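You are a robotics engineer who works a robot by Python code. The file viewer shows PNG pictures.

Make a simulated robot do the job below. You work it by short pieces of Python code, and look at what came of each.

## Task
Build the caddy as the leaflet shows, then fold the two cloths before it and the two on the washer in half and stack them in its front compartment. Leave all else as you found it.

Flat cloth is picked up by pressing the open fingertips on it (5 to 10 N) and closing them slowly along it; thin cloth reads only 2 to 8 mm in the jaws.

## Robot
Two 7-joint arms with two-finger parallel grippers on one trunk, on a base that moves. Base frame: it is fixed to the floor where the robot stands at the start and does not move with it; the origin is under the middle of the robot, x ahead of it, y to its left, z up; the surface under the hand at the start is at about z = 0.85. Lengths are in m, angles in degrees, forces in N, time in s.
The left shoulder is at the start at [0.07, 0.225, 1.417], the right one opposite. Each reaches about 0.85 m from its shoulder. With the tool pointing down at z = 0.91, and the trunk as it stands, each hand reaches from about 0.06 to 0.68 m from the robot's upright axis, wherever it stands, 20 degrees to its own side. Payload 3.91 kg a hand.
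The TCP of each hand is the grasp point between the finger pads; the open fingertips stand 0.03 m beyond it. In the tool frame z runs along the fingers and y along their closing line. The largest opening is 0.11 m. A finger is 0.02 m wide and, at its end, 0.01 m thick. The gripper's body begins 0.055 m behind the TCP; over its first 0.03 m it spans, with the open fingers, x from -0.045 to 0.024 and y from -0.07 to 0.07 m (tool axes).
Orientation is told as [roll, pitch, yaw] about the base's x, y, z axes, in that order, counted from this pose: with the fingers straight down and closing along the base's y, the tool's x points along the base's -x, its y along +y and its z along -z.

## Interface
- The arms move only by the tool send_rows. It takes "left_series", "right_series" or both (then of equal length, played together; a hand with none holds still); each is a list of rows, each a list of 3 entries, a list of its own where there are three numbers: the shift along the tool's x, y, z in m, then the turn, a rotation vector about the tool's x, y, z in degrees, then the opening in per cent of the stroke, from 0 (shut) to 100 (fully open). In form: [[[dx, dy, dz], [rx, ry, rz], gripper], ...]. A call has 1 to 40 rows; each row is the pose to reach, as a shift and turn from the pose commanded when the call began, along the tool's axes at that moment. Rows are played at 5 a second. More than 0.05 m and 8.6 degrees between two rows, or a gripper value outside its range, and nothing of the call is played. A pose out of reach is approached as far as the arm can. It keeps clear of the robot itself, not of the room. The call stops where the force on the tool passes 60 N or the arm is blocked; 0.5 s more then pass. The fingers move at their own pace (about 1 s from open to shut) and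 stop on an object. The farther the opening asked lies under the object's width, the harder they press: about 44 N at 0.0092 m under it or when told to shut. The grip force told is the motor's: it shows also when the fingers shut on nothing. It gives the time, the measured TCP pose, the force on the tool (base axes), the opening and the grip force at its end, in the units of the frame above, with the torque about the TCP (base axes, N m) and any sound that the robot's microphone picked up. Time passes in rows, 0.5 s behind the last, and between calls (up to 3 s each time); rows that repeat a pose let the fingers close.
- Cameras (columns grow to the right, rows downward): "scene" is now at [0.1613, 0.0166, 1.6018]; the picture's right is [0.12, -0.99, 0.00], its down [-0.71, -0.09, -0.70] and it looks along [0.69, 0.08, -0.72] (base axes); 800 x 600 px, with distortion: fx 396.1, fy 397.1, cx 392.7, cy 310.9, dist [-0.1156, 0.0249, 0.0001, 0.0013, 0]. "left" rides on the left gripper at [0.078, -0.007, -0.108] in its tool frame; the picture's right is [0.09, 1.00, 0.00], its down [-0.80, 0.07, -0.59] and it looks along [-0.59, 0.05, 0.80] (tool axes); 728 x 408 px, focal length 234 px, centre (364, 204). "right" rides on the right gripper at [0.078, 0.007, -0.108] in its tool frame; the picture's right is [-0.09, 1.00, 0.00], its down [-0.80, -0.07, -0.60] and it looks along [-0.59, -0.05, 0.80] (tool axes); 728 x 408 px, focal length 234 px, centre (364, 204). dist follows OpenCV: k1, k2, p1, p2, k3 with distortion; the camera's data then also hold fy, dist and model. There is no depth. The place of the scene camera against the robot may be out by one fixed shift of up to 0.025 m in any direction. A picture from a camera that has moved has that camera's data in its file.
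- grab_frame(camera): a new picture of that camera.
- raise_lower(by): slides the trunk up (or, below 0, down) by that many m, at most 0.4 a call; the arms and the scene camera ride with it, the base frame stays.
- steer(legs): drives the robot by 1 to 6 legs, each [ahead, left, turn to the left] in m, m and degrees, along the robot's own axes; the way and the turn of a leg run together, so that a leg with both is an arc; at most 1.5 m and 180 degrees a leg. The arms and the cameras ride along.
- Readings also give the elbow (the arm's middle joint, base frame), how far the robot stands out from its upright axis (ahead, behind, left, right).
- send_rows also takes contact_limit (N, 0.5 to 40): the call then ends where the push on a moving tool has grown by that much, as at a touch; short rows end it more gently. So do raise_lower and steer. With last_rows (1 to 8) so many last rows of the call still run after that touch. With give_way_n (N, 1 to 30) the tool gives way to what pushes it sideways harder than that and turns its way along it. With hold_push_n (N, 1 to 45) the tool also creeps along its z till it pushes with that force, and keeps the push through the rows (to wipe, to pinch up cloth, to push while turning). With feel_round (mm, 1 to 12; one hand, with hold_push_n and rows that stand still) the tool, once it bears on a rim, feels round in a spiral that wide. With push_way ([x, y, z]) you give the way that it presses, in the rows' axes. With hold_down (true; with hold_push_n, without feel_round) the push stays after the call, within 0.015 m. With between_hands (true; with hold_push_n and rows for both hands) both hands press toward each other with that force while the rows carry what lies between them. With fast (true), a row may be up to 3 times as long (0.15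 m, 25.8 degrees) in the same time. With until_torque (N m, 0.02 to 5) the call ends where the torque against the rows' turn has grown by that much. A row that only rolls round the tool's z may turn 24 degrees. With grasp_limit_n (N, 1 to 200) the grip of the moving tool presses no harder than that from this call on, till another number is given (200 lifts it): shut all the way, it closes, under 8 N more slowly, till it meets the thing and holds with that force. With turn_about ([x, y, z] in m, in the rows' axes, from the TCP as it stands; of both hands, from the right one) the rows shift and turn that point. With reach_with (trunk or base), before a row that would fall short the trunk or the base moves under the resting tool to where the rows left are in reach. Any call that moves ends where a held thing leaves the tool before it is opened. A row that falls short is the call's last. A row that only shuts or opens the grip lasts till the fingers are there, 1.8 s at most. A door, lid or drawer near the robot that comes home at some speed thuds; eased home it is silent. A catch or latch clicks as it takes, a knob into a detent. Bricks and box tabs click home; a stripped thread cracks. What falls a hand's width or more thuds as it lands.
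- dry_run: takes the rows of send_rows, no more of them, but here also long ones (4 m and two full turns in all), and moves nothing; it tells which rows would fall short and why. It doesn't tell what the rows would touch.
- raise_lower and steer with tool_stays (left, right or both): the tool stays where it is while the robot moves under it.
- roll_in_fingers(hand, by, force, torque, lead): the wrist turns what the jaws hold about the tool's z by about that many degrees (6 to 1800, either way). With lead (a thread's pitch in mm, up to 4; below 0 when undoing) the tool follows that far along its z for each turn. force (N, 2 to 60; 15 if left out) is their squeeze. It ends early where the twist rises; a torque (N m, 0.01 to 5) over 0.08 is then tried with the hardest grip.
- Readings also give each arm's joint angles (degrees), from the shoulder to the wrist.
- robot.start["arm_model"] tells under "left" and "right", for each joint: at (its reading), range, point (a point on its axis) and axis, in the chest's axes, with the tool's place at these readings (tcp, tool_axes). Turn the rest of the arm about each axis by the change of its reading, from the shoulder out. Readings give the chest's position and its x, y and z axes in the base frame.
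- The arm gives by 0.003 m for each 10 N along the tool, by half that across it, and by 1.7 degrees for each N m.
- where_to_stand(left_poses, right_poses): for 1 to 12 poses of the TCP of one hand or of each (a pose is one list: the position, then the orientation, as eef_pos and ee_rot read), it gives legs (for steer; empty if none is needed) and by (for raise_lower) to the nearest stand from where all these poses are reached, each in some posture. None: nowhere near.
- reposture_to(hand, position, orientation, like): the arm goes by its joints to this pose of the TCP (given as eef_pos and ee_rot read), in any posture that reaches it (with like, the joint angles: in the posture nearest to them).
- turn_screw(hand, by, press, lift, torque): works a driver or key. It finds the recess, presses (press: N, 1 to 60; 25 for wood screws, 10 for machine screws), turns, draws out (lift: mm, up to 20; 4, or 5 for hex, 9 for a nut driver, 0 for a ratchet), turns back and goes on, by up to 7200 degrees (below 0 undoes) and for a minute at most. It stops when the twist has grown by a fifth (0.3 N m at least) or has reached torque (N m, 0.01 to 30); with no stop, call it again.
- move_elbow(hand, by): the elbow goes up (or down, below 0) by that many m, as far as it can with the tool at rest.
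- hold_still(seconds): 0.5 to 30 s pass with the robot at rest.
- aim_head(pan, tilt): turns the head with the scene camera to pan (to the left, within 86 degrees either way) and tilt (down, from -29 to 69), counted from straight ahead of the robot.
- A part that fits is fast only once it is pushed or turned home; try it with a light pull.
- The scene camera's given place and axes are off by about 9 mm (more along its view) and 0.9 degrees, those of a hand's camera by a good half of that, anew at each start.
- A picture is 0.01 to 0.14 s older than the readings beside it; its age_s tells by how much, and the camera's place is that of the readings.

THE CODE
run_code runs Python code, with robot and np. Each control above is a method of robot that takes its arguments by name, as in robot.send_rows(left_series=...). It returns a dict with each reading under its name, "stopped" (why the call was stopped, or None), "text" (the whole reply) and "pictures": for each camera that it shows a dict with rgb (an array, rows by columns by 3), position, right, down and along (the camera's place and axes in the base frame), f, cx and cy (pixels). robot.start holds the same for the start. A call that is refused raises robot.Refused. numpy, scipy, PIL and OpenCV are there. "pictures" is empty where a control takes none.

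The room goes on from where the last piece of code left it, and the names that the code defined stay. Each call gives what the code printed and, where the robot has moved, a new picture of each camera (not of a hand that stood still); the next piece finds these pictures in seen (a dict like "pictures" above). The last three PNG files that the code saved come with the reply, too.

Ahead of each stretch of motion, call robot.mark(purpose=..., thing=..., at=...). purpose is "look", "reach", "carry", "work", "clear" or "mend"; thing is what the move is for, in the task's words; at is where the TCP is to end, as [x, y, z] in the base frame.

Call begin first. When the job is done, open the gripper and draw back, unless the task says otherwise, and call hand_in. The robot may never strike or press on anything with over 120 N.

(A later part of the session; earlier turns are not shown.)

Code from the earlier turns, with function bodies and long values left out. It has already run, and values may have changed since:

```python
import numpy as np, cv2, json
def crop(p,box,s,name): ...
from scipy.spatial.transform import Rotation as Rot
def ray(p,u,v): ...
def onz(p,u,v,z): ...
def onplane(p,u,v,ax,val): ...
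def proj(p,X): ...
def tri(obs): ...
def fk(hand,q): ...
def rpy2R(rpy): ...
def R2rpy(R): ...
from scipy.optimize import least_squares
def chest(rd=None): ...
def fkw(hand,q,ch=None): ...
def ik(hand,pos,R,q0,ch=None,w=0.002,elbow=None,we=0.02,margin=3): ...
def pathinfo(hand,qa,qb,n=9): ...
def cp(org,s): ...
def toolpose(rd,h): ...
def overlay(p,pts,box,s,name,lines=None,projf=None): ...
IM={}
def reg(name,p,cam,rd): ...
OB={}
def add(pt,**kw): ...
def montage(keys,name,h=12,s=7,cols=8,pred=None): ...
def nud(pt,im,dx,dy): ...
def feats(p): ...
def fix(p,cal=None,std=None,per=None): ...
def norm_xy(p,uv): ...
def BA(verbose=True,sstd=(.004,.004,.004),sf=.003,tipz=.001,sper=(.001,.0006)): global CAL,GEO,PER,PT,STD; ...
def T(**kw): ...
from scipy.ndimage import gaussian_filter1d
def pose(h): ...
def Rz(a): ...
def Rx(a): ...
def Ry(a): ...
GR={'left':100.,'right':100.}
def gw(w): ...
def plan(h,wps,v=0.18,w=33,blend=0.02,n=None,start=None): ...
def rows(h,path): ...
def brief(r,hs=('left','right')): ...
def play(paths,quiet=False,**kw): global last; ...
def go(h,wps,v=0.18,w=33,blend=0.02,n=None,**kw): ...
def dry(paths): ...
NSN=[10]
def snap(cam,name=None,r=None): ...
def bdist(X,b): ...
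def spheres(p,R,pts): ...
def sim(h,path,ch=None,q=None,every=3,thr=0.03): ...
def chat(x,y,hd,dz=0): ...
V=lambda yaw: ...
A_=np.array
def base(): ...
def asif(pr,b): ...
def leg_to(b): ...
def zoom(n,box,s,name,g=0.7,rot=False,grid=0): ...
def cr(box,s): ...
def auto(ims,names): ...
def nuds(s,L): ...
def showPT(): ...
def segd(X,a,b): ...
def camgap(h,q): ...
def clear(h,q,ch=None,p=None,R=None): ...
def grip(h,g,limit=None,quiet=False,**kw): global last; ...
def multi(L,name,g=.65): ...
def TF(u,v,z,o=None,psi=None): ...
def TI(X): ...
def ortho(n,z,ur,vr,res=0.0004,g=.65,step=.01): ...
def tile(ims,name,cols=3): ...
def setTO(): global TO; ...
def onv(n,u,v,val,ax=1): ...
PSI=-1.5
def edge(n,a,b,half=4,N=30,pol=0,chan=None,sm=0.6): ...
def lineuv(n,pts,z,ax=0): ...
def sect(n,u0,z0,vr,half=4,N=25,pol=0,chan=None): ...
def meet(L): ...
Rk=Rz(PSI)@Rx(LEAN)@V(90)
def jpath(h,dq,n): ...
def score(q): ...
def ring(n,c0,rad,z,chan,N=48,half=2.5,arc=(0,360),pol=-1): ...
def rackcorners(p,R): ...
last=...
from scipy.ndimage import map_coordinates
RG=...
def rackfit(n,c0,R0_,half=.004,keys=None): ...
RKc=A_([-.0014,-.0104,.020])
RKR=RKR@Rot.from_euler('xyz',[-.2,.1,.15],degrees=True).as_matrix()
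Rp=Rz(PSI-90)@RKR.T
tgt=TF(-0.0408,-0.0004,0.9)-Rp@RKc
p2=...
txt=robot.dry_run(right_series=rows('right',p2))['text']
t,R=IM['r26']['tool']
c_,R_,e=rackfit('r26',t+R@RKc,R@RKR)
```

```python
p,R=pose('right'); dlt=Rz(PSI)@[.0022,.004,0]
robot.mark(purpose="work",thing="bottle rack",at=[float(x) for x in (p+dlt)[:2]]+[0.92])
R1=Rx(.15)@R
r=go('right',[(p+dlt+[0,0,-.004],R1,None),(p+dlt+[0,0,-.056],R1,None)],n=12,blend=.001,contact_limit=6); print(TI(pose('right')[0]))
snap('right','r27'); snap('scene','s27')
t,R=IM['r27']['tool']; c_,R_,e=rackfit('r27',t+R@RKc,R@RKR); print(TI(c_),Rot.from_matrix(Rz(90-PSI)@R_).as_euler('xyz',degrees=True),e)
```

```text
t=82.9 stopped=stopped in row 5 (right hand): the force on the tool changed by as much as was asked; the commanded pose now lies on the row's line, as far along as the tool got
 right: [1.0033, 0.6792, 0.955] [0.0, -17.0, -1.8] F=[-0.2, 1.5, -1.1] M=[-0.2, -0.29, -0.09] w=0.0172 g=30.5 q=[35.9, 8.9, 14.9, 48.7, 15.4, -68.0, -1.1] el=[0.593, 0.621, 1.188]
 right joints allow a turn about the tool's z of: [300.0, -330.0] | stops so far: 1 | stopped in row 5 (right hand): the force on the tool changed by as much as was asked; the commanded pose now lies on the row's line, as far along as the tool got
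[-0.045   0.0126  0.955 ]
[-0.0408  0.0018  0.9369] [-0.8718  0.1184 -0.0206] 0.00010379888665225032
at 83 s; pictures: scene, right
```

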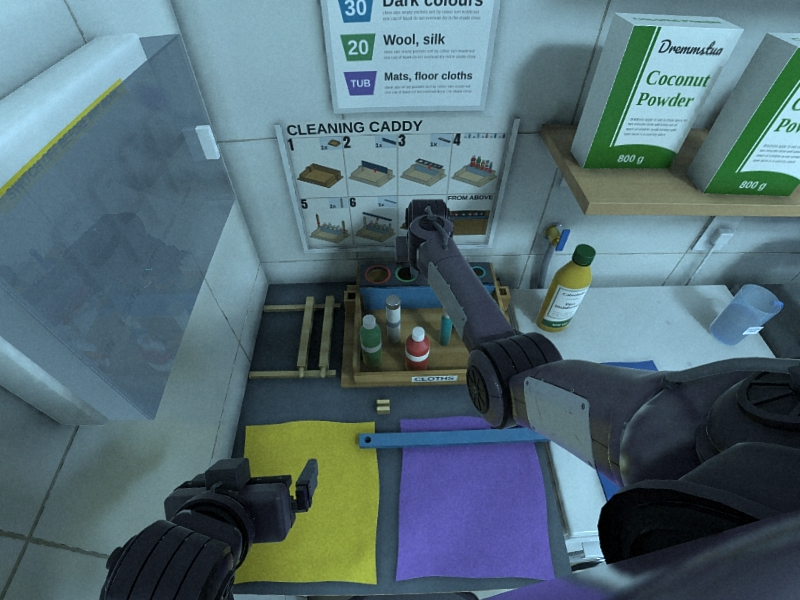

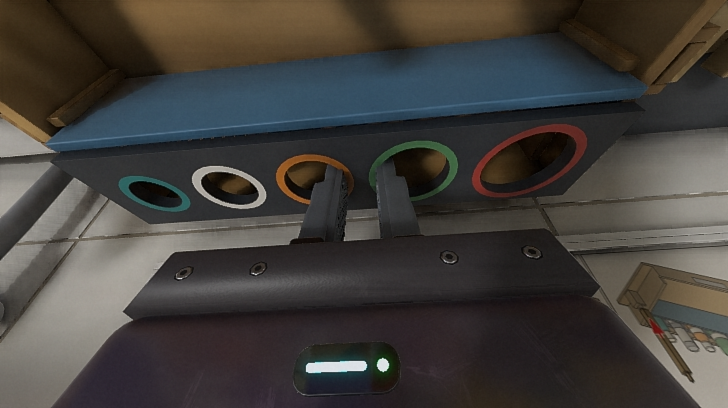

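```python
tile([ortho('r27',.930,(-.095,-.05),vr,.0001,g=.45,step=.005) for vr in((.09,.16),(-.16,-.09))]+[ortho('r26',.930,(-.095,-.05),vr,.0001,g=.45,step=.005) for vr in((.09,.16),(-.16,-.09))],'a.png',2)
multi([('s27',(345,255,405,305),10),('s13',(345,255,405,305),10)],'b.png')
```

```text
at 83 s; pictures: a.png, b.png
```

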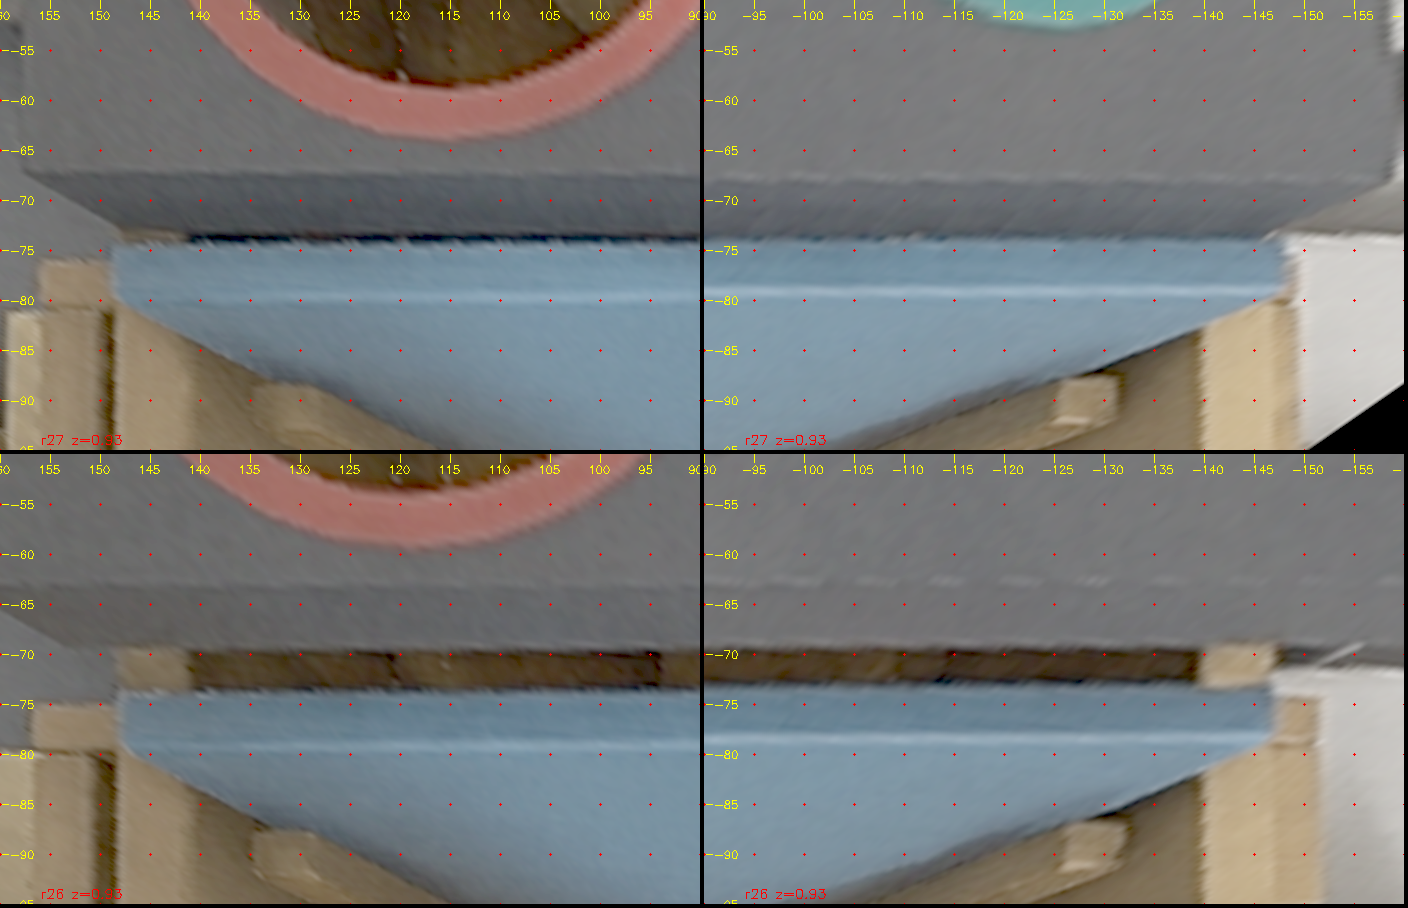

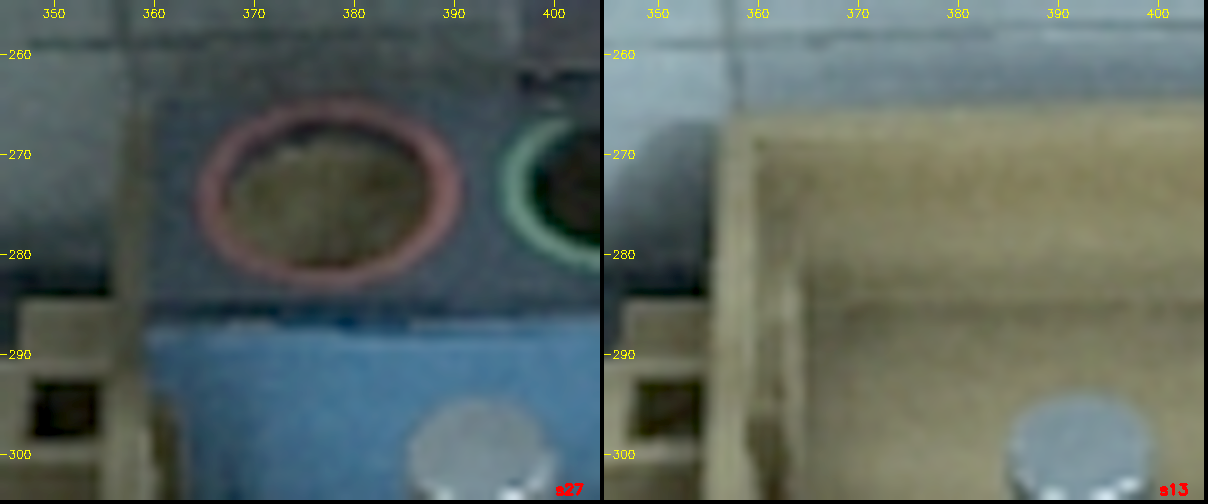

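```python
p,R=pose('right'); dlt=Rz(PSI)@[.0008,-.0002,0]; R1=Rz(.22)@R
pth=[(p+dlt+[0,0,.0005],R1,0)]+[(p+dlt+[0,0,-z],R1,0) for z in np.linspace(.004,.046,9)]
r=play({'right':pth},contact_limit=6); print(TI(pose('right')[0]))
snap('right','r28'); snap('scene','s28')
t,R=IM['r28']['tool']; c_,R_,e=rackfit('r28',t+R@RKc,R@RKR); print(TI(c_),Rot.from_matrix(Rz(90-PSI)@R_).as_euler('xyz',degrees=True),e)
```

```text
t=85.3 stopped=stopped in row 9 (right hand): the force on the tool changed by as much as was asked; the commanded pose now lies on the row's line, as far along as the tool got
 right: [1.0044, 0.679, 0.9265] [0.0, -17.1, -1.8] F=[0.6, 1.3, -1.1] M=[-0.29, -0.07, 0.25] w=0.0172 g=29.3 q=[37.6, 9.2, 15.9, 41.4, 13.8, -62.3, -0.1] el=[0.6, 0.623, 1.194]
 right joints allow a turn about the tool's z of: [300.0, -330.0] | stops so far: 1 | stopped in row 9 (right hand): the force on the tool changed by as much as was asked; the commanded pose now lies on the row's line, as far along as the tool got
[-0.0439  0.0124  0.9265]
[-0.039   0.0017  0.9081] [-0.2863  0.1615 -0.021 ] 0.00014619035697235883
at 85 s; pictures: scene, right
```

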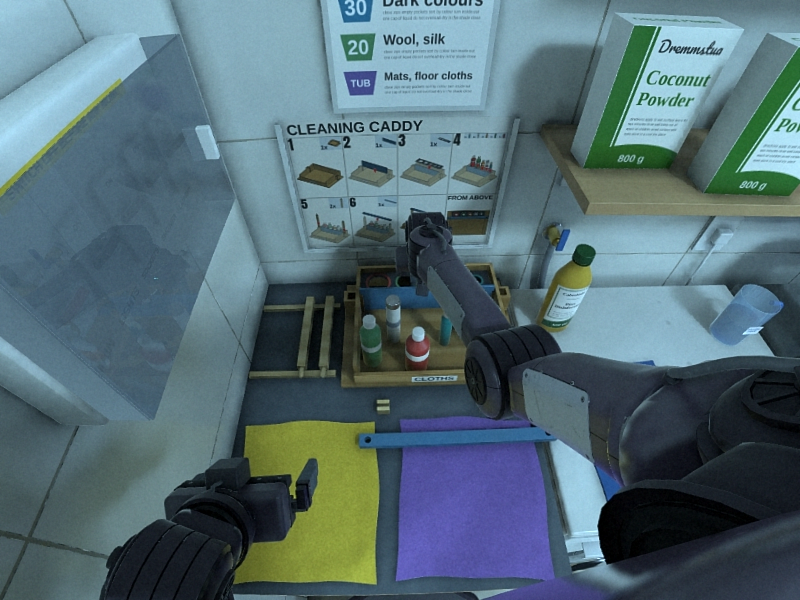

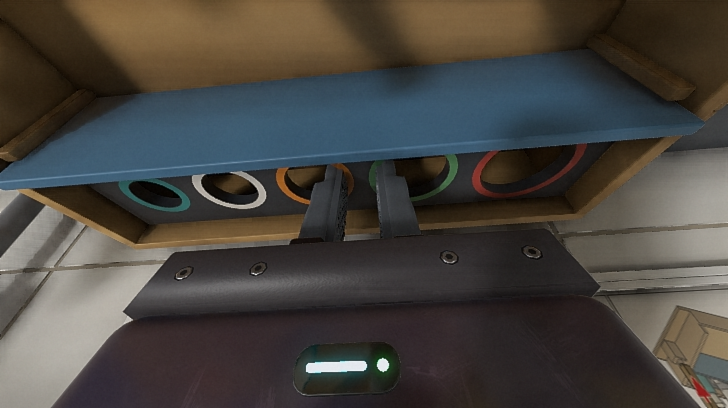

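```python
print('ledge',[onv('r21',u,v,.150) for u,v in[(103,42.5),(150,37.7),(175,34.7)]])
BN=['teal','white','orange','green','red']
for b in BN: print(b,PT['c'+b],TI(PT['c'+b]))
def side(n,c,w=.035,zr=(.85,1.01),res=.00025,g=.6):
    f=fix(IM[n]); d=A_(c[:2])-f['position'][:2]; d/=np.linalg.norm(d); rt=A_([d[1],-d[0],0])
    xs=np.arange(-w,w,res); zs=np.arange(zr[1],zr[0],-res); Z,X=np.meshgrid(zs,xs,indexing='ij')
    P=A_([c[0],c[1],0])+X.reshape(-1,1)*rt+Z.reshape(-1,1)*A_([0,0,1.]); uv=proj(f,P).reshape(Z.shape+(2,)).astype(np.float32)
    im=cv2.remap(f['rgb'],uv[...,0],uv[...,1],cv2.INTER_CUBIC); im=np.clip((im/255.)**g*255,0,255).astype(np.uint8)
    for z in np.arange(np.ceil(zr[0]*100)/100,zr[1],.01):
        y=int(round((zr[1]-z)/res)); cv2.putText(im,'%d'%round(z*1000),(0,y+4),0,.36,(255,255,0),1)
        for x in np.arange(-.03,.031,.01): cv2.circle(im,(int(round((x+w)/res)),y),1,(255,0,0),-1)
    return im
tile([side(n,PT['c'+b]) for n,b in(('s21','teal'),('s22','white'),('s21','orange'),('s22','green'),('s21','red'))],'a.png',5)
tile([side(n,PT['c'+b]) for n,b in(('r18','teal'),('r5','white'),('r5','orange'),('r5','green'),('r17','red'))],'b.png',5)
```

```text
ledge [array([-0.0133,  0.15  ,  0.9041]), array([-0.0417,  0.15  ,  0.9045]), array([-0.0562,  0.15  ,  0.9039])]
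teal [0.8708 0.639  0.9798] [-0.1765 -0.0311  0.9798]
white [0.8886 0.7467 0.9875] [-0.1615  0.077   0.9875]
orange [0.817  0.5488 0.9746] [-0.2279 -0.1226  0.9746]
green [0.8362 0.7926 0.9987] [-0.2151  0.1216  0.9987]
red [0.8142 0.7031 0.9844] [-0.2347  0.0315  0.9844]
at 85 s; pictures: a.png, b.png
```

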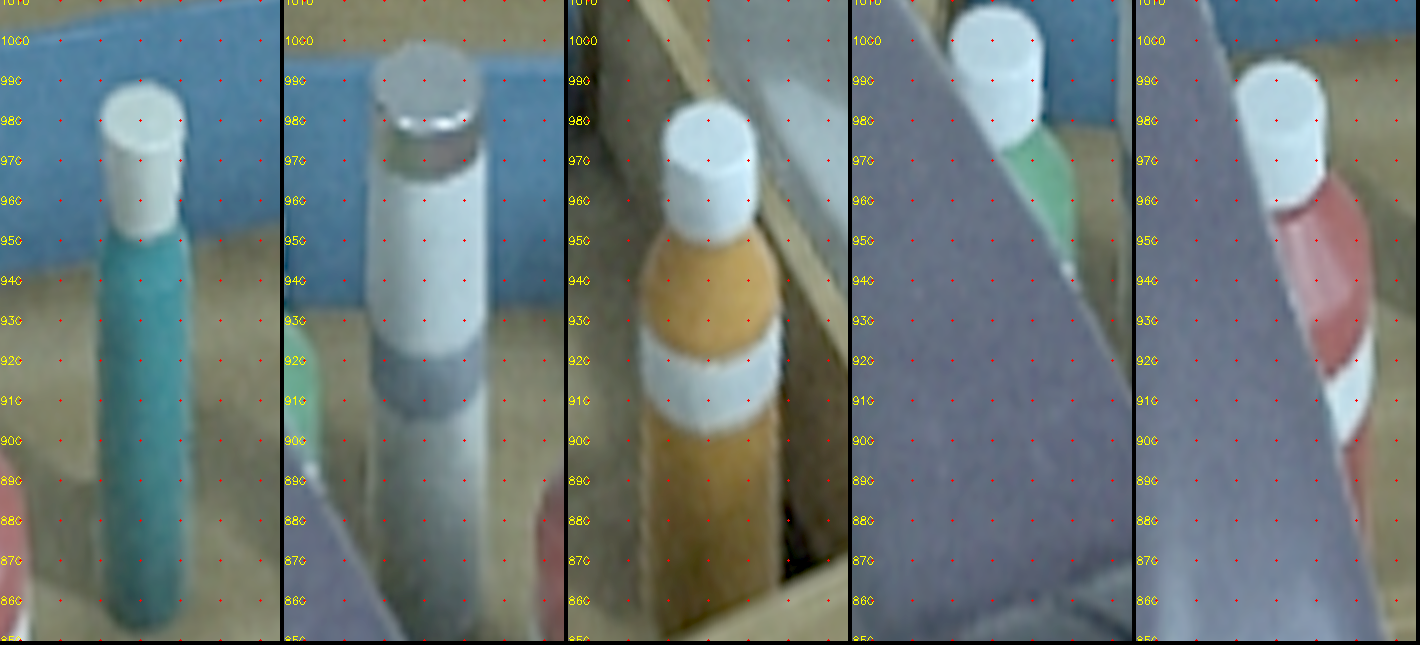

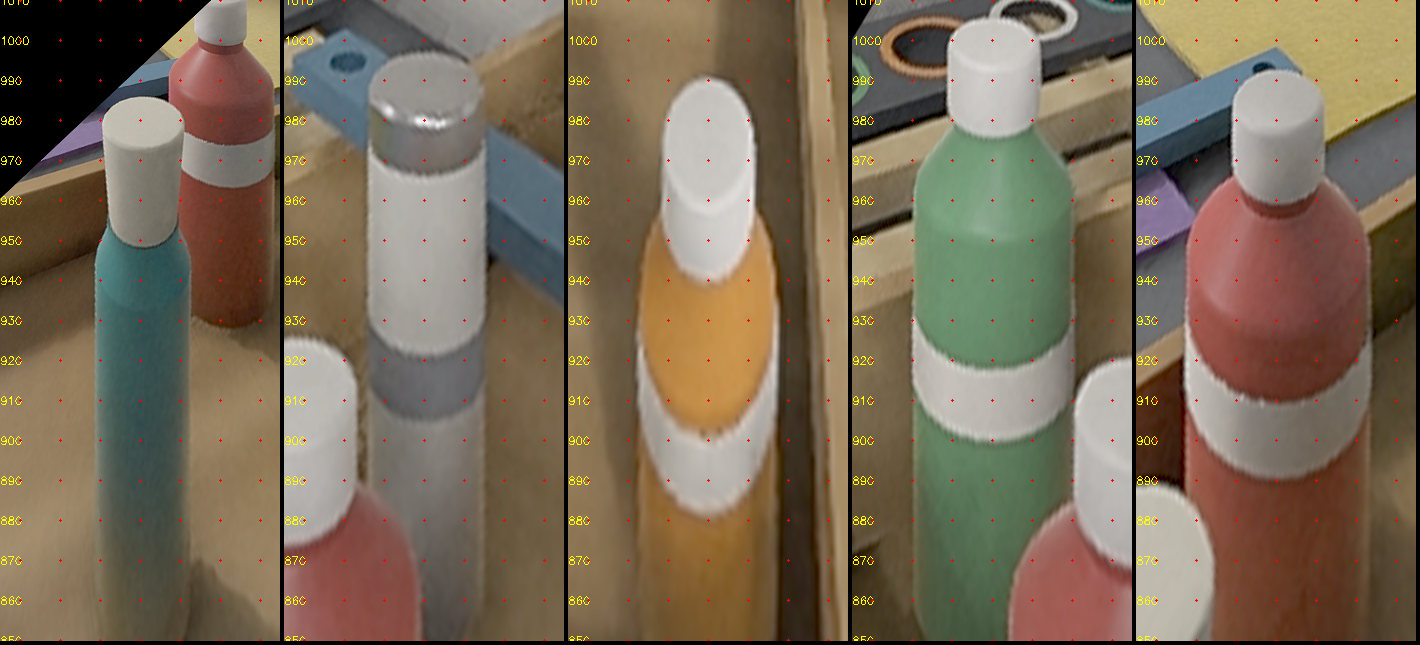

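```python
BL=29
Rb=Rz(PSI)@Ry(-BL)@V(0)
BD=dict(teal=.0235,white=.029,orange=.034,green=.040,red=.0455)
GZ=dict(teal=(.937,.018),white=(.968,.018),orange=(.9746-.009,.0235),green=(.9987-.009,.0235),red=(.9844-.009,.0235))
GW=dict(teal=.0235,white=.029,orange=.0235,green=.0235,red=.0235)
rc,rR=c_,R_
HOLE={k:TI(rc+rR@[u+.1443,0,0]) for k,(u,_,_) in RG.items()}; print(HOLE)
def btcp(b,uv,dz=0): return TF(uv[0],uv[1],GZ[b][0]+dz)-Rb[:,2]*GZ[b][1]
def carrypath(b,start):
    s=TI(PT['c'+b]); h=HOLE[b]
    return plan('right',[(start[0]+[0,0,.06],Rb,None),(btcp(b,(max(s[0]+.02,-.135),h[1]*.75+s[1]*.25),.092),Rb,None),(btcp(b,(h[0]-.004,h[1]),.088),Rb,None),(btcp(b,h,.052),Rb,None)],start=start,v=.16,blend=.012)
q=None; allp=[]; cur=pose('right')
for b in BN:
    g=btcp(b,TI(PT['c'+b])); top=max(cur[0][2]+.05,1.035)
    pa=plan('right',[([cur[0][0]-.01,cur[0][1],top],Rb,None),([g[0],g[1],max(g[2]+.04,1.03)],Rb,None),(g,Rb,None)],start=cur)
    pc=carrypath(b,(g,Rb)); end=btcp(b,HOLE[b]); print(b)
    q=sim('right',pa+pc+[(end,Rb)],q=q,every=6,thr=.024); cur=(end,Rb); allp+=pa+pc+[(end,Rb,0)]
for i in range(0,len(allp),45): pass
dry({'right':allp[:60]})
```

```text
{'red': array([-0.0389,  0.1081,  0.9084]), 'green': array([-0.039 ,  0.0434,  0.9082]), 'orange': array([-0.039 , -0.0146,  0.908 ]), 'white': array([-0.039 , -0.0678,  0.9079]), 'teal': array([-0.039 , -0.1158,  0.9077])}
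teal
0 [1.004 0.679 0.931] [ 38.   9.  15.  42.  14. -62.   0.] el [0.6  0.62 1.19]  {'bwall': 0.024, 'bottles': -0.003}
6 [0.911 0.654 1.032] [  9.   7.  10.  95.  24. -77.  -3.] el [0.48 0.57 1.12]  {}
12 [0.862 0.639 0.96 ] [ -1.   0.  14.  96.  20. -66.  -3.] el [0.42 0.57 1.12]  {'bottles': 0.007}
18 [0.939 0.565 1.043] [ 13.   5.  28.  93.  13. -77. -11.] el [0.5  0.58 1.13]  {}
23 [0.997 0.551 0.953] [ 23.   9.  33.  64.   7. -59. -11.] el [0.55 0.59 1.15]  {'bottles': -0.006}
white
0 [0.997 0.551 0.957] [ 23.   9.  33.  65.   8. -60. -12.] el [0.55 0.59 1.15]  {'bottles': -0.002}
6 [0.934 0.648 1.033] [ 13.   7.  13.  90.  22. -75.  -4.] el [0.5  0.58 1.13]  {}
12 [0.88  0.747 0.984] [ 10.   7.  -7.  88.  32. -71.   7.] el [0.48 0.57 1.12]  {}
18 [0.899 0.657 1.07 ] [  9.  10.   6. 101.  29. -83.  -4.] el [0.49 0.55 1.13]  {}
24 [0.999 0.599 1.036] [ 24.   9.  23.  76.  17. -72. -11.] el [0.55 0.59 1.15]  {}
25 [0.999 0.599 0.984] [ 24.   7.  26.  69.  14. -63. -11.] el [0.55 0.6  1.15]  {}
orange
0 [0.998 0.599 0.988] [ 24.   7.  25.  70.  14. -64. -11.] el [0.55 0.6  1.15]  {}
6 [0.853 0.562 1.031] [ -1.  -3.  29. 109.  16. -77. -15.] el [0.41 0.58 1.12]  {}
12 [0.806 0.549 1.024] [ -8. -11.  32. 117.  13. -75. -17.] el [0.36 0.6  1.12]  {}
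18 [0.934 0.636 1.077] [ 14.  10.  13.  95.  20. -83.  -3.] el [0.51 0.56 1.13]  {}
23 [0.997 0.652 0.986] [ 24.   8.  16.  68.  15. -64.  -1.] el [0.55 0.6  1.15]  {}
green
0 [0.996 0.652 0.991] [ 24.   8.  16.  69.  15. -65.  -1.] el [0.55 0.6  1.15]  {}
6 [0.87  0.754 1.046] [ 12.  14. -14.  97.  34. -83.  11.] el [0.51 0.55 1.13]  {}
12 [0.825 0.793 1.049] [ 13.  20. -28. 101.  40. -87.  20.] el [0.52 0.53 1.14]  {}
18 [0.963 0.718 1.1  ] [ 25.  12.  -1.  85.  27. -84.   2.] el [0.56 0.59 1.16]  {}
22 [0.999 0.71  1.01 ] [ 28.   7.   7.  66.  20. -67.   2.] el [0.56 0.61 1.16]  {}
red
0 [0.998 0.71  1.016] [ 28.   7.   7.  67.  20. -68.   2.] el [0.56 0.61 1.16]  {}
6 [0.83  0.704 1.039] [ -0.  15.  -9. 108.  35. -82.   8.] el [0.46 0.51 1.12]  {}
12 [0.809 0.707 1.056] [ -2.  20. -13. 113.  37. -86.  11.] el [0.46 0.49 1.13]  {}
18 [0.968 0.77  1.085] [ 30.  10.  -8.  77.  26. -81.   8.] el [0.57 0.61 1.17]  {}
22 [1.001 0.775 0.996] [ 34.   6.  -2.  56.  20. -63.  11.] el [0.58 0.63 1.18]  {}
every row is in reach
at 85 s; pictures: scene
```

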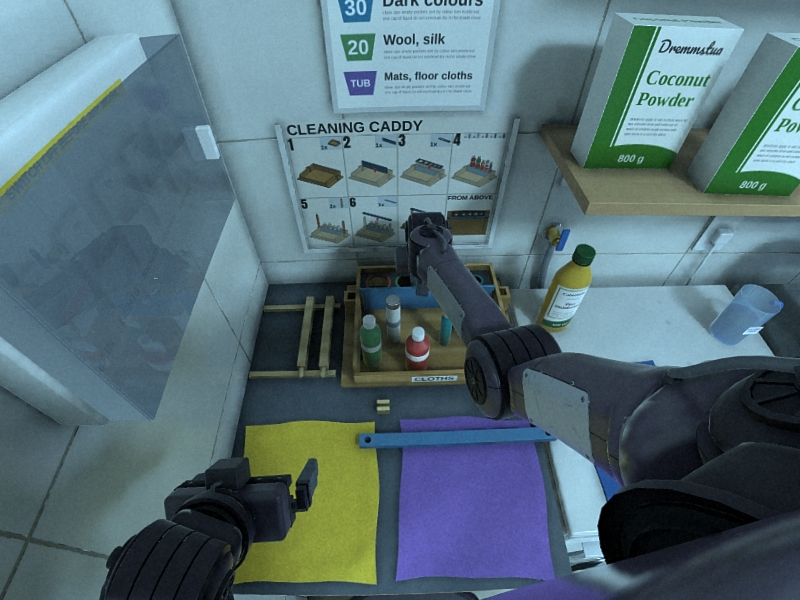

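```python
GZ['white']=(.974,.020); GZ['teal']=(.936,.019)
p,R=pose('right')
def release(w,thing,at,h='right'):
    global last
    robot.mark(purpose="clear",thing=thing,at=[float(x) for x in at])
    last=robot.send_rows(**{h+'_series':[[[0,0,0],[0,0,0],gw(w)]]}); GR[h]=gw(w)
def pick(b,pre=None):
    cur=pose('right'); g=btcp(b,TI(PT['c'+b])); top=max(cur[0][2]+.05,1.04); o=gw(GW[b]+.022)
    pa=plan('right',[([cur[0][0]-.004,cur[0][1],top],None,None),([g[0]+.005,g[1],max(g[2]+.045,1.035)],Rb,o),(g,Rb,o)],v=.16,blend=.014)
    txt=robot.dry_run(right_series=rows('right',pa))['text']; assert 'every row' in txt,txt
    robot.mark(purpose="reach",thing=b+" bottle",at=[float(x) for x in g])
    r=play({'right':pa}); return g
release(.036,"bottle rack",p+[0,0,.1])
g=pick('red'); n=snap('right','r29'); snap('scene','s29'); print(pose('right')[0]-g)
```

```text
t=90.8 stopped=None
 right: [0.8029, 0.7019, 0.9955] [0.0, -29.2, -1.5] F=[0.2, 0.9, -0.8] M=[-0.23, 0.04, 0.15] w=0.0462 g=0.0 q=[-7.4, 11.9, -7.6, 107.9, 33.3, -74.1, 8.6] el=[0.417, 0.512, 1.122]
 right joints allow a turn about the tool's z of: [70.0, -320.0] | stops so far: 1
[ 0.0001 -0.0015 -0.0005]
at 91 s; pictures: scene, right
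```

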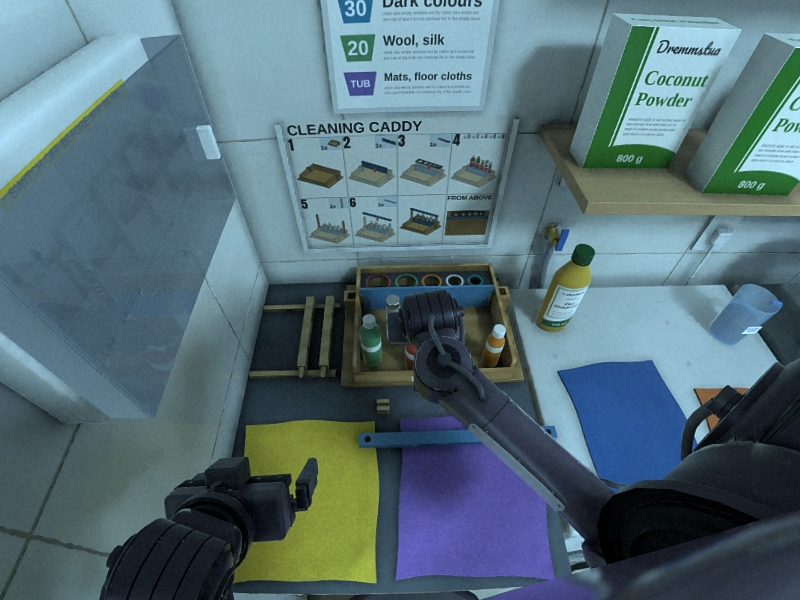

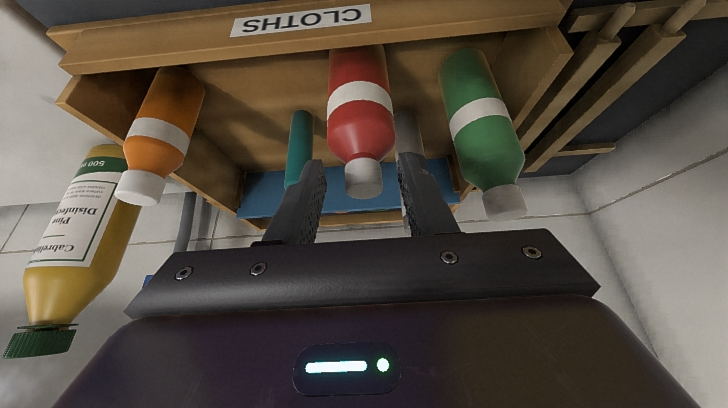

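```python
HOLE={k:v+[-.0012,-.0008,0] for k,v in HOLE.items()}
def carry(b,via):
    p0,R0_=pose('right'); s=TI(PT['c'+b]); h=HOLE[b]; dz=p0[2]-btcp(b,s)[2]
    off=TI(p0)-TI(btcp(b,s)); off[1]=0
    T_=lambda uv,z:btcp(b,uv,z)+Rz(PSI)@off
    wp=[(p0+[0,0,.03],R0_,None)]+[(T_(uv,z),R0_,None) for uv,z in via]+[(T_((h[0]-.012,h[1]),.09),R0_,None),(T_(h,.075),R0_,None),(T_(h,.051),R0_,None)]
    pc=plan('right',wp,v=.15,blend=.011)
    txt=robot.dry_run(right_series=rows('right',pc))['text']; assert 'every row' in txt,txt
    robot.mark(purpose="carry",thing=b+" bottle",at=[float(x) for x in T_(h,0)])
    return play({'right':pc})
r=play({'right':[(g,Rb,GR['right']),(g,Rb,0)]},grasp_limit_n=16); snap('right','r30')
if .018<r['right_width']<.026:
    carry('red',[((-.21,.024),.06),((-.16,.02),.092),((-.105,.035),.092)]); snap('right','r31'); snap('scene','s31')
```

```text
t=93.3 stopped=None
 right: [0.8031, 0.7037, 0.996] [-0.1, -28.9, -1.0] F=[1.0, 0.2, -0.5] M=[-0.21, 0.24, 0.16] w=0.0224 g=13.1 q=[-7.0, 12.0, -7.9, 107.7, 33.2, -74.7, 8.5] el=[0.419, 0.512, 1.1219]
 right joints allow a turn about the tool's z of: [70.0, -320.0] | stops so far: 1
t=96.4 stopped=None
 right: [0.9996, 0.7734, 1.0469] [-0.2, -29.1, -1.1] F=[0.8, 0.8, -3.2] M=[-0.12, 0.01, 0.16] w=0.0224 g=13.1 q=[33.7, 7.2, -2.7, 64.7, 23.0, -71.5, 7.3] el=[0.58, 0.63, 1.18]
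 right joints allow a turn about the tool's z of: [220.0, -340.0] | stops so far: 1
at 96 s; pictures: scene, right
```

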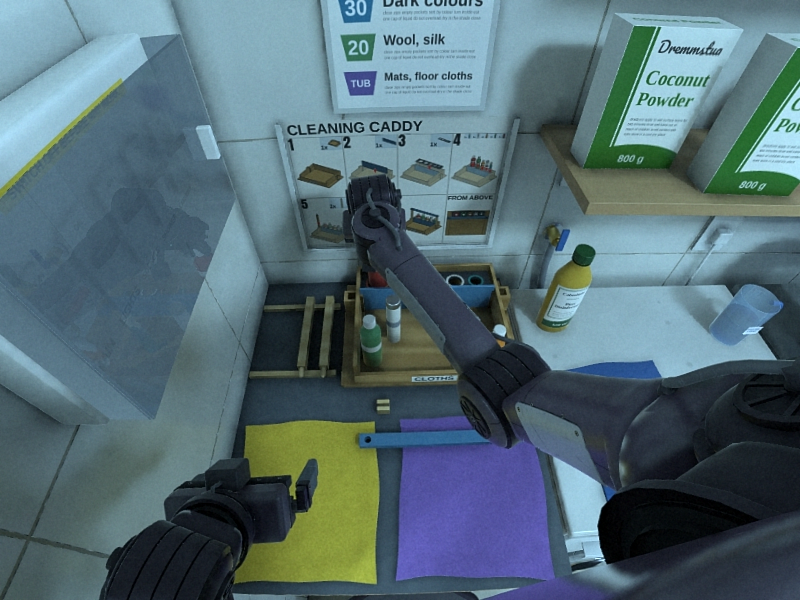

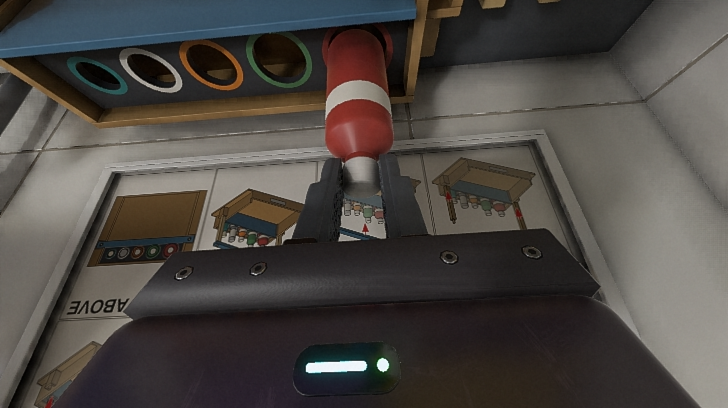

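```python
def holecheck(n,b,zb,keys=None,name='a.png'):
    c_,R_,e=rackfit(n,rc,rR,keys=keys or [k for k in RG if k!=b]); h=TI(c_+R_@[RG[b][0]+.1443,0,0]); print('hole',h,e)
    ims=[]
    for z,rad in((h[2],BD[b]/2+.0012),(zb,BD[b]/2)):
        im=ortho(n,z,(h[0]-.04,h[0]+.03),(h[1]-.035,h[1]+.035),.00012,g=.45,step=.01)
        cv2.circle(im,(int(.035/.00012*8),int(.03/.00012*8)),int(rad/.00012*8),(0,255,255),1,cv2.LINE_AA,3); ims.append(im)
    tile(ims,name,2); return h
def silh(n,b,c,zs,chan,half=.004):
    """lateral offset and radius of the body from its outline, at several heights"""
    f=fix(IM[n]); d=A_(c[:2])-f['position'][:2]; D=np.linalg.norm(d); d/=D; lf=A_([-d[1],d[0],0]); g=cv2.GaussianBlur(f['rgb'].astype(np.float32)@A_(chan,np.float32),(0,0),.5); out=[]
    for z in zs:
        e=[]
        for sg in(-1,1):
            xs=sg*(BD[b]/2+np.linspace(-half,half,81)); pr=0
            for dz in(-.002,0,.002):
                uv=proj(f,A_([c[0],c[1],z+dz])+xs[:,None]*lf); pr=pr+map_coordinates(g,[uv[:,1],uv[:,0]],order=3,mode='nearest')
            e.append(xs[np.argmax(np.abs(np.gradient(pr)))])
        out.append((round(z,3),round((e[0]+e[1])/2*1000,1),round((e[1]-e[0])*1000,1)))
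    return out
h=holecheck('r31','red',.912)
print(silh('r31','red',TF(*h),np.arange(.925,1.0,.012),[1,-1,0]))
```

```text
hole [-0.0381  0.1079  0.9074] 0.00013074066839296496
[(np.float64(0.925), np.float64(-0.1), np.float64(48.9)), (np.float64(0.937), np.float64(-0.9), np.float64(47.1)), (np.float64(0.949), np.float64(-0.9), np.float64(47.1)), (np.float64(0.961), np.float64(-0.7), np.float64(47.1)), (np.float64(0.973), np.float64(-1.2), np.float64(43.4)), (np.float64(0.985), np.float64(-1.1), np.float64(46.6)), (np.float64(0.997), np.float64(-1.0), np.float64(46.0))]
at 96 s; pictures: a.png
```

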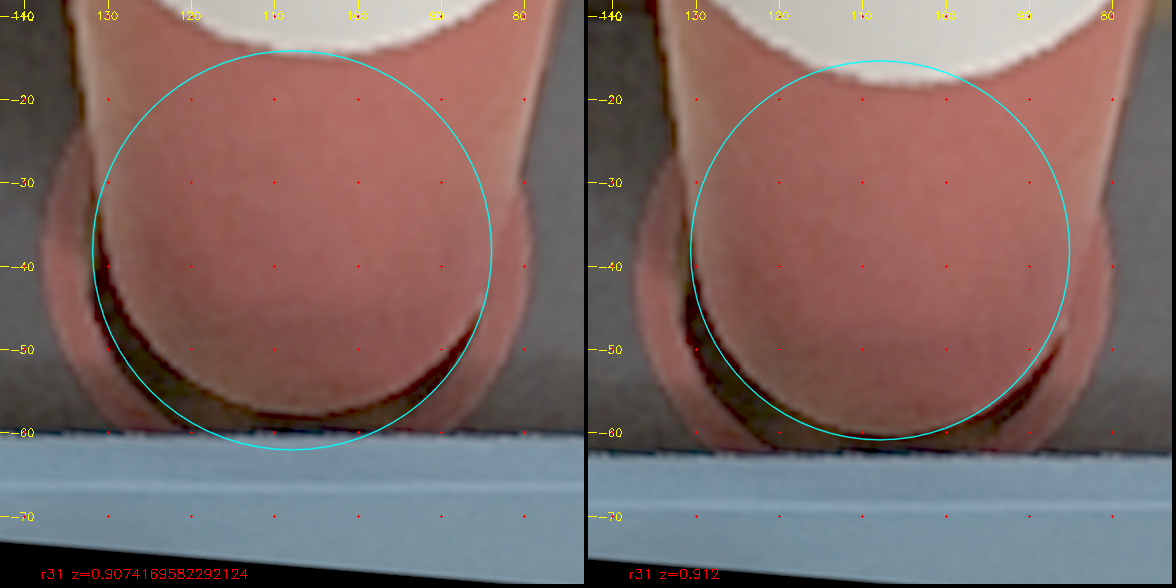

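```python
def insert(b,du,dv,depth=.056,lim=6):
    p,R=pose('right'); dlt=Rz(PSI)@[du,dv,0]
    robot.mark(purpose="work",thing=b+" bottle",at=[float(x) for x in p+dlt-[0,0,.051]])
    pth=[(p+dlt+[0,0,-.0005],R,0)]+[(p+dlt+[0,0,-z],R,0) for z in np.linspace(.005,depth,11)]
    r=play({'right':pth},contact_limit=lim); print('went down',p[2]-pose('right')[0][2]); return p[2]-pose('right')[0][2]
insert('red',-.0003,.0008); snap('right','r32')
```

```text
t=99.6 stopped=stopped in row 12 (right hand): the force on the tool changed by as much as was asked; the commanded pose now lies on the row's line, as far along as the tool got
 right: [0.9996, 0.7745, 0.9959] [-0.1, -29.2, -1.1] F=[2.7, 0.2, -0.8] M=[0.08, 0.19, 0.12] w=0.0224 g=13.2 q=[33.3, 5.5, -0.6, 57.2, 20.7, -63.2, 8.8] el=[0.575, 0.637, 1.178]
 right joints allow a turn about the tool's z of: [300.0, -340.0] | stops so far: 1 | stopped in row 12 (right hand): the force on the tool changed by as much as was asked; the commanded pose now lies on the row's line, as far along as the tool got
went down 0.050999999999999934
at 100 s; pictures: scene, right
```

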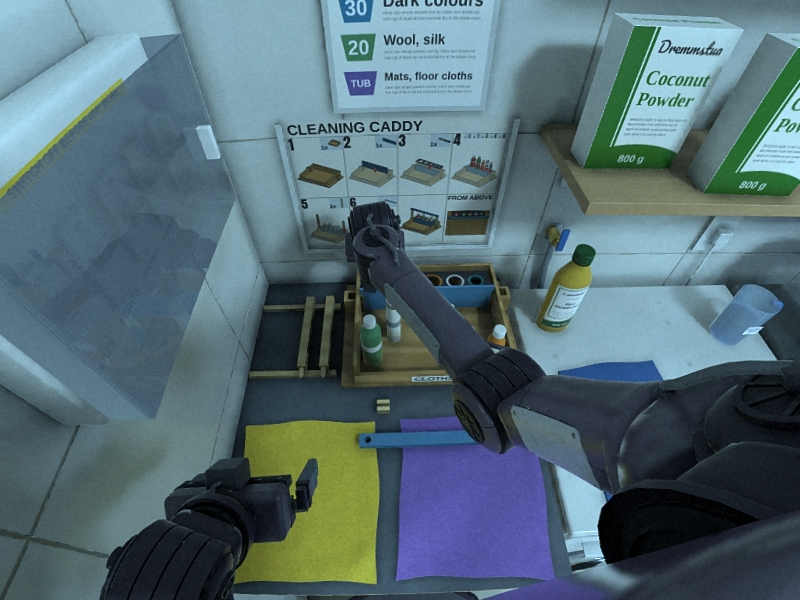

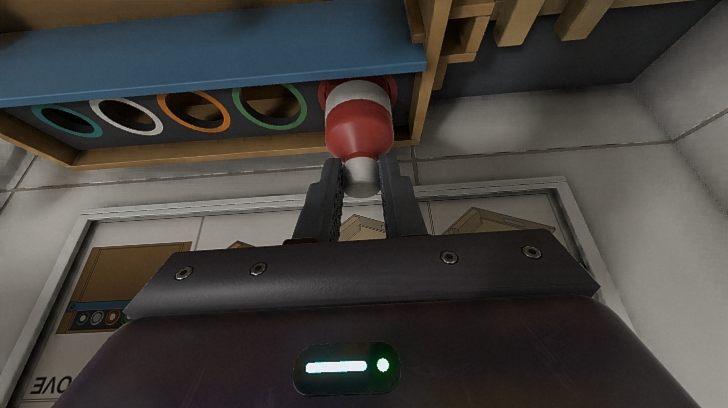

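```python
HOLE={k:v+[.0015,0,0] for k,v in HOLE.items()}
def nextbottle(prev,b,via,open_=.012):
    p,R=pose('right')
    if prev: release(GW[prev]+open_,prev+" bottle",p+[0,0,.05])
    g=pick(b); snap('right')
    r=play({'right':[(g,Rb,GR['right']),(g,Rb,0)]},grasp_limit_n=16,quiet=True); print('width',r['right_width'],r['right_contact_force']); snap('right')
    assert GW[b]-.005<r['right_width']<GW[b]+.003
    carry(b,via); n=snap('right'); snap('scene'); return n
n=nextbottle('red','teal',[((-.16,-.045),.07),((-.11,-.09),.092)])
h=holecheck(n,'teal',.912,keys=['green','orange','white'])
print(silh(n,'teal',TF(*h),np.arange(.925,.985,.01),[-1,.5,.5]))
```

```text
t=103.2 stopped=None
 right: [0.8605, 0.6384, 0.9525] [0.3, -28.9, -1.6] F=[1.1, 0.8, -0.7] M=[-0.2, -0.04, 0.26] w=0.0465 g=0.1 q=[-1.6, -0.6, 16.0, 95.6, 17.1, -64.7, -2.1] el=[0.414, 0.576, 1.116]
 right joints allow a turn about the tool's z of: [40.0, -300.0] | stops so far: 1
width 0.0228 [0.3, 0.5, -1.6]
t=108.9 stopped=None
 right: [0.9967, 0.5494, 1.0047] [0.1, -28.8, -1.5] F=[0.4, 0.6, -1.7] M=[-0.12, 0.03, 0.2] w=0.0228 g=13.0 q=[22.4, 9.4, 32.3, 73.1, 7.1, -67.8, -10.4] el=[0.544, 0.584, 1.151]
 right joints allow a turn about the tool's z of: [320.0, -280.0] | stops so far: 1
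hole [-0.0392 -0.1148  0.907 ] 0.00010028003952026326
[(np.float64(0.925), np.float64(-2.4), np.float64(23.9)), (np.float64(0.935), np.float64(-3.2), np.float64(21.8)), (np.float64(0.945), np.float64(-2.3), np.float64(23.6)), (np.float64(0.955), np.float64(-2.3), np.float64(23.5)), (np.float64(0.965), np.float64(-2.5), np.float64(22.8)), (np.float64(0.975), np.float64(-2.8), np.float64(22.7))]
at 109 s; pictures: scene, right, a.png
```

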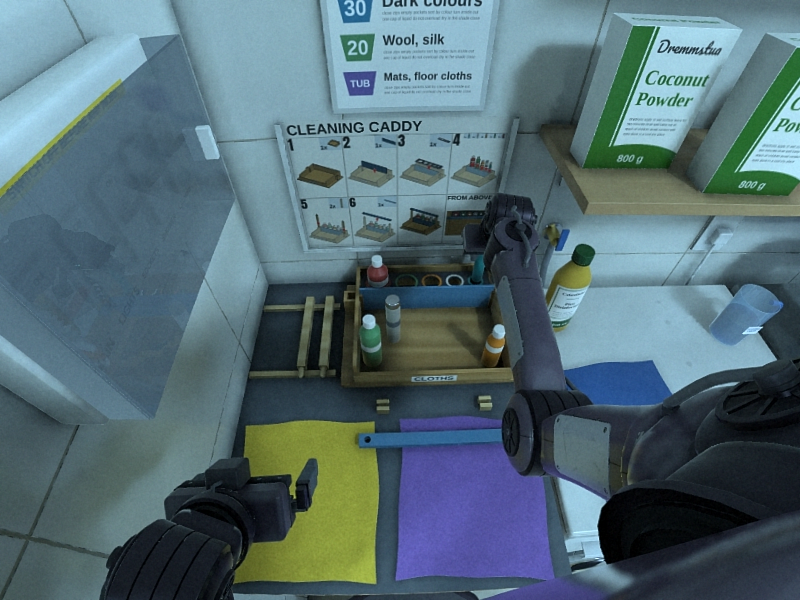

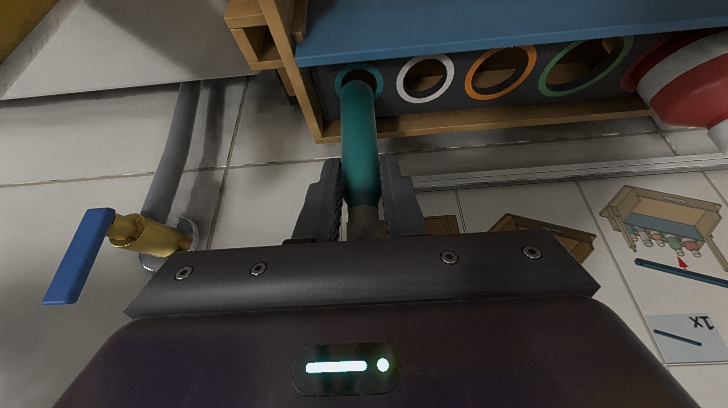

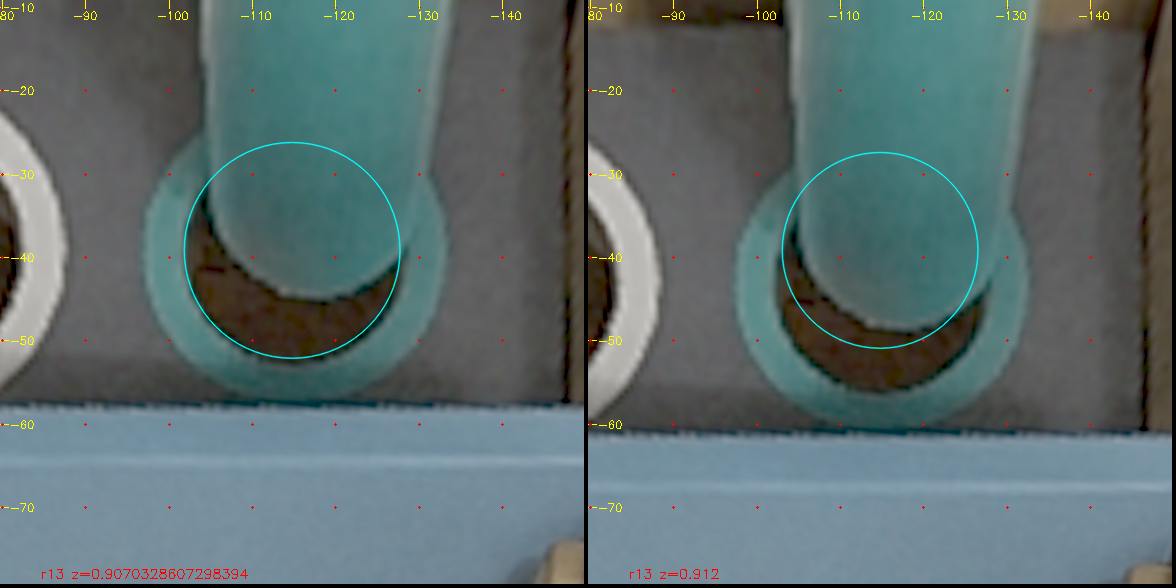

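```python
NSN[0]=100
for k in [k for k in OB if k[1] in('r11','r12')]: OB.pop(k)
d=insert('teal',-.0014,.0022)
if d>.046:
    n=nextbottle('teal','orange',[((-.20,-.11),.07),((-.13,-.05),.092)],open_=.012)
    h=holecheck(n,'orange',.9125,keys=['green','white'])
    print(silh(n,'orange',TF(*h),np.arange(.925,.985,.01),[1,0,-1]))
```

```text
t=112.2 stopped=stopped in row 12 (right hand): the force on the tool changed by as much as was asked; the commanded pose now lies on the row's line, as far along as the tool got
 right: [0.9962, 0.5517, 0.9529] [0.2, -28.9, -1.5] F=[1.3, 0.8, 0.1] M=[-0.13, -0.08, 0.28] w=0.0228 g=13.0 q=[22.5, 9.0, 33.5, 65.0, 5.7, -59.5, -9.9] el=[0.543, 0.585, 1.151]
 right joints allow a turn about the tool's z of: [320.0, -320.0] | stops so far: 1 | stopped in row 12 (right hand): the force on the tool changed by as much as was asked; the commanded pose now lies on the row's line, as far along as the tool got
went down 0.05179999999999996
t=116.8 stopped=None
 right: [0.8057, 0.5501, 0.9855] [-0.2, -29.0, -1.4] F=[1.6, 0.8, -1.0] M=[-0.14, -0.01, 0.29] w=0.0449 g=0.0 q=[-8.1, -11.9, 34.9, 111.8, 5.9, -69.3, -12.4] el=[0.356, 0.603, 1.121]
 right joints allow a turn about the tool's z of: [0.0, -290.0] | stops so far: 1
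width 0.0221 [1.0, 0.7, -1.0]
t=122.3 stopped=None
 right: [0.998, 0.6515, 1.0371] [0.2, -29.3, -1.6] F=[-0.1, 0.6, -0.9] M=[-0.1, 0.03, 0.15] w=0.0221 g=12.9 q=[23.9, 10.2, 14.5, 75.3, 12.3, -72.0, 2.0] el=[0.551, 0.589, 1.155]
 right joints allow a turn about the tool's z of: [310.0, -290.0] | the right upper arm leant on something, up to 16 N | stops so far: 1
hole [-0.039  -0.0143  0.9077] 0.00010614137298057408
[(np.float64(0.925), np.float64(0.1), np.float64(35.1)), (np.float64(0.935), np.float64(0.5), np.float64(34.0)), (np.float64(0.945), np.float64(0.5), np.float64(34.0)), (np.float64(0.955), np.float64(0.3), np.float64(33.7)), (np.float64(0.965), np.float64(1.0), np.float64(33.3)), (np.float64(0.975), np.float64(0.0), np.float64(26.0))]
at 122 s; pictures: scene, right, a.png
```

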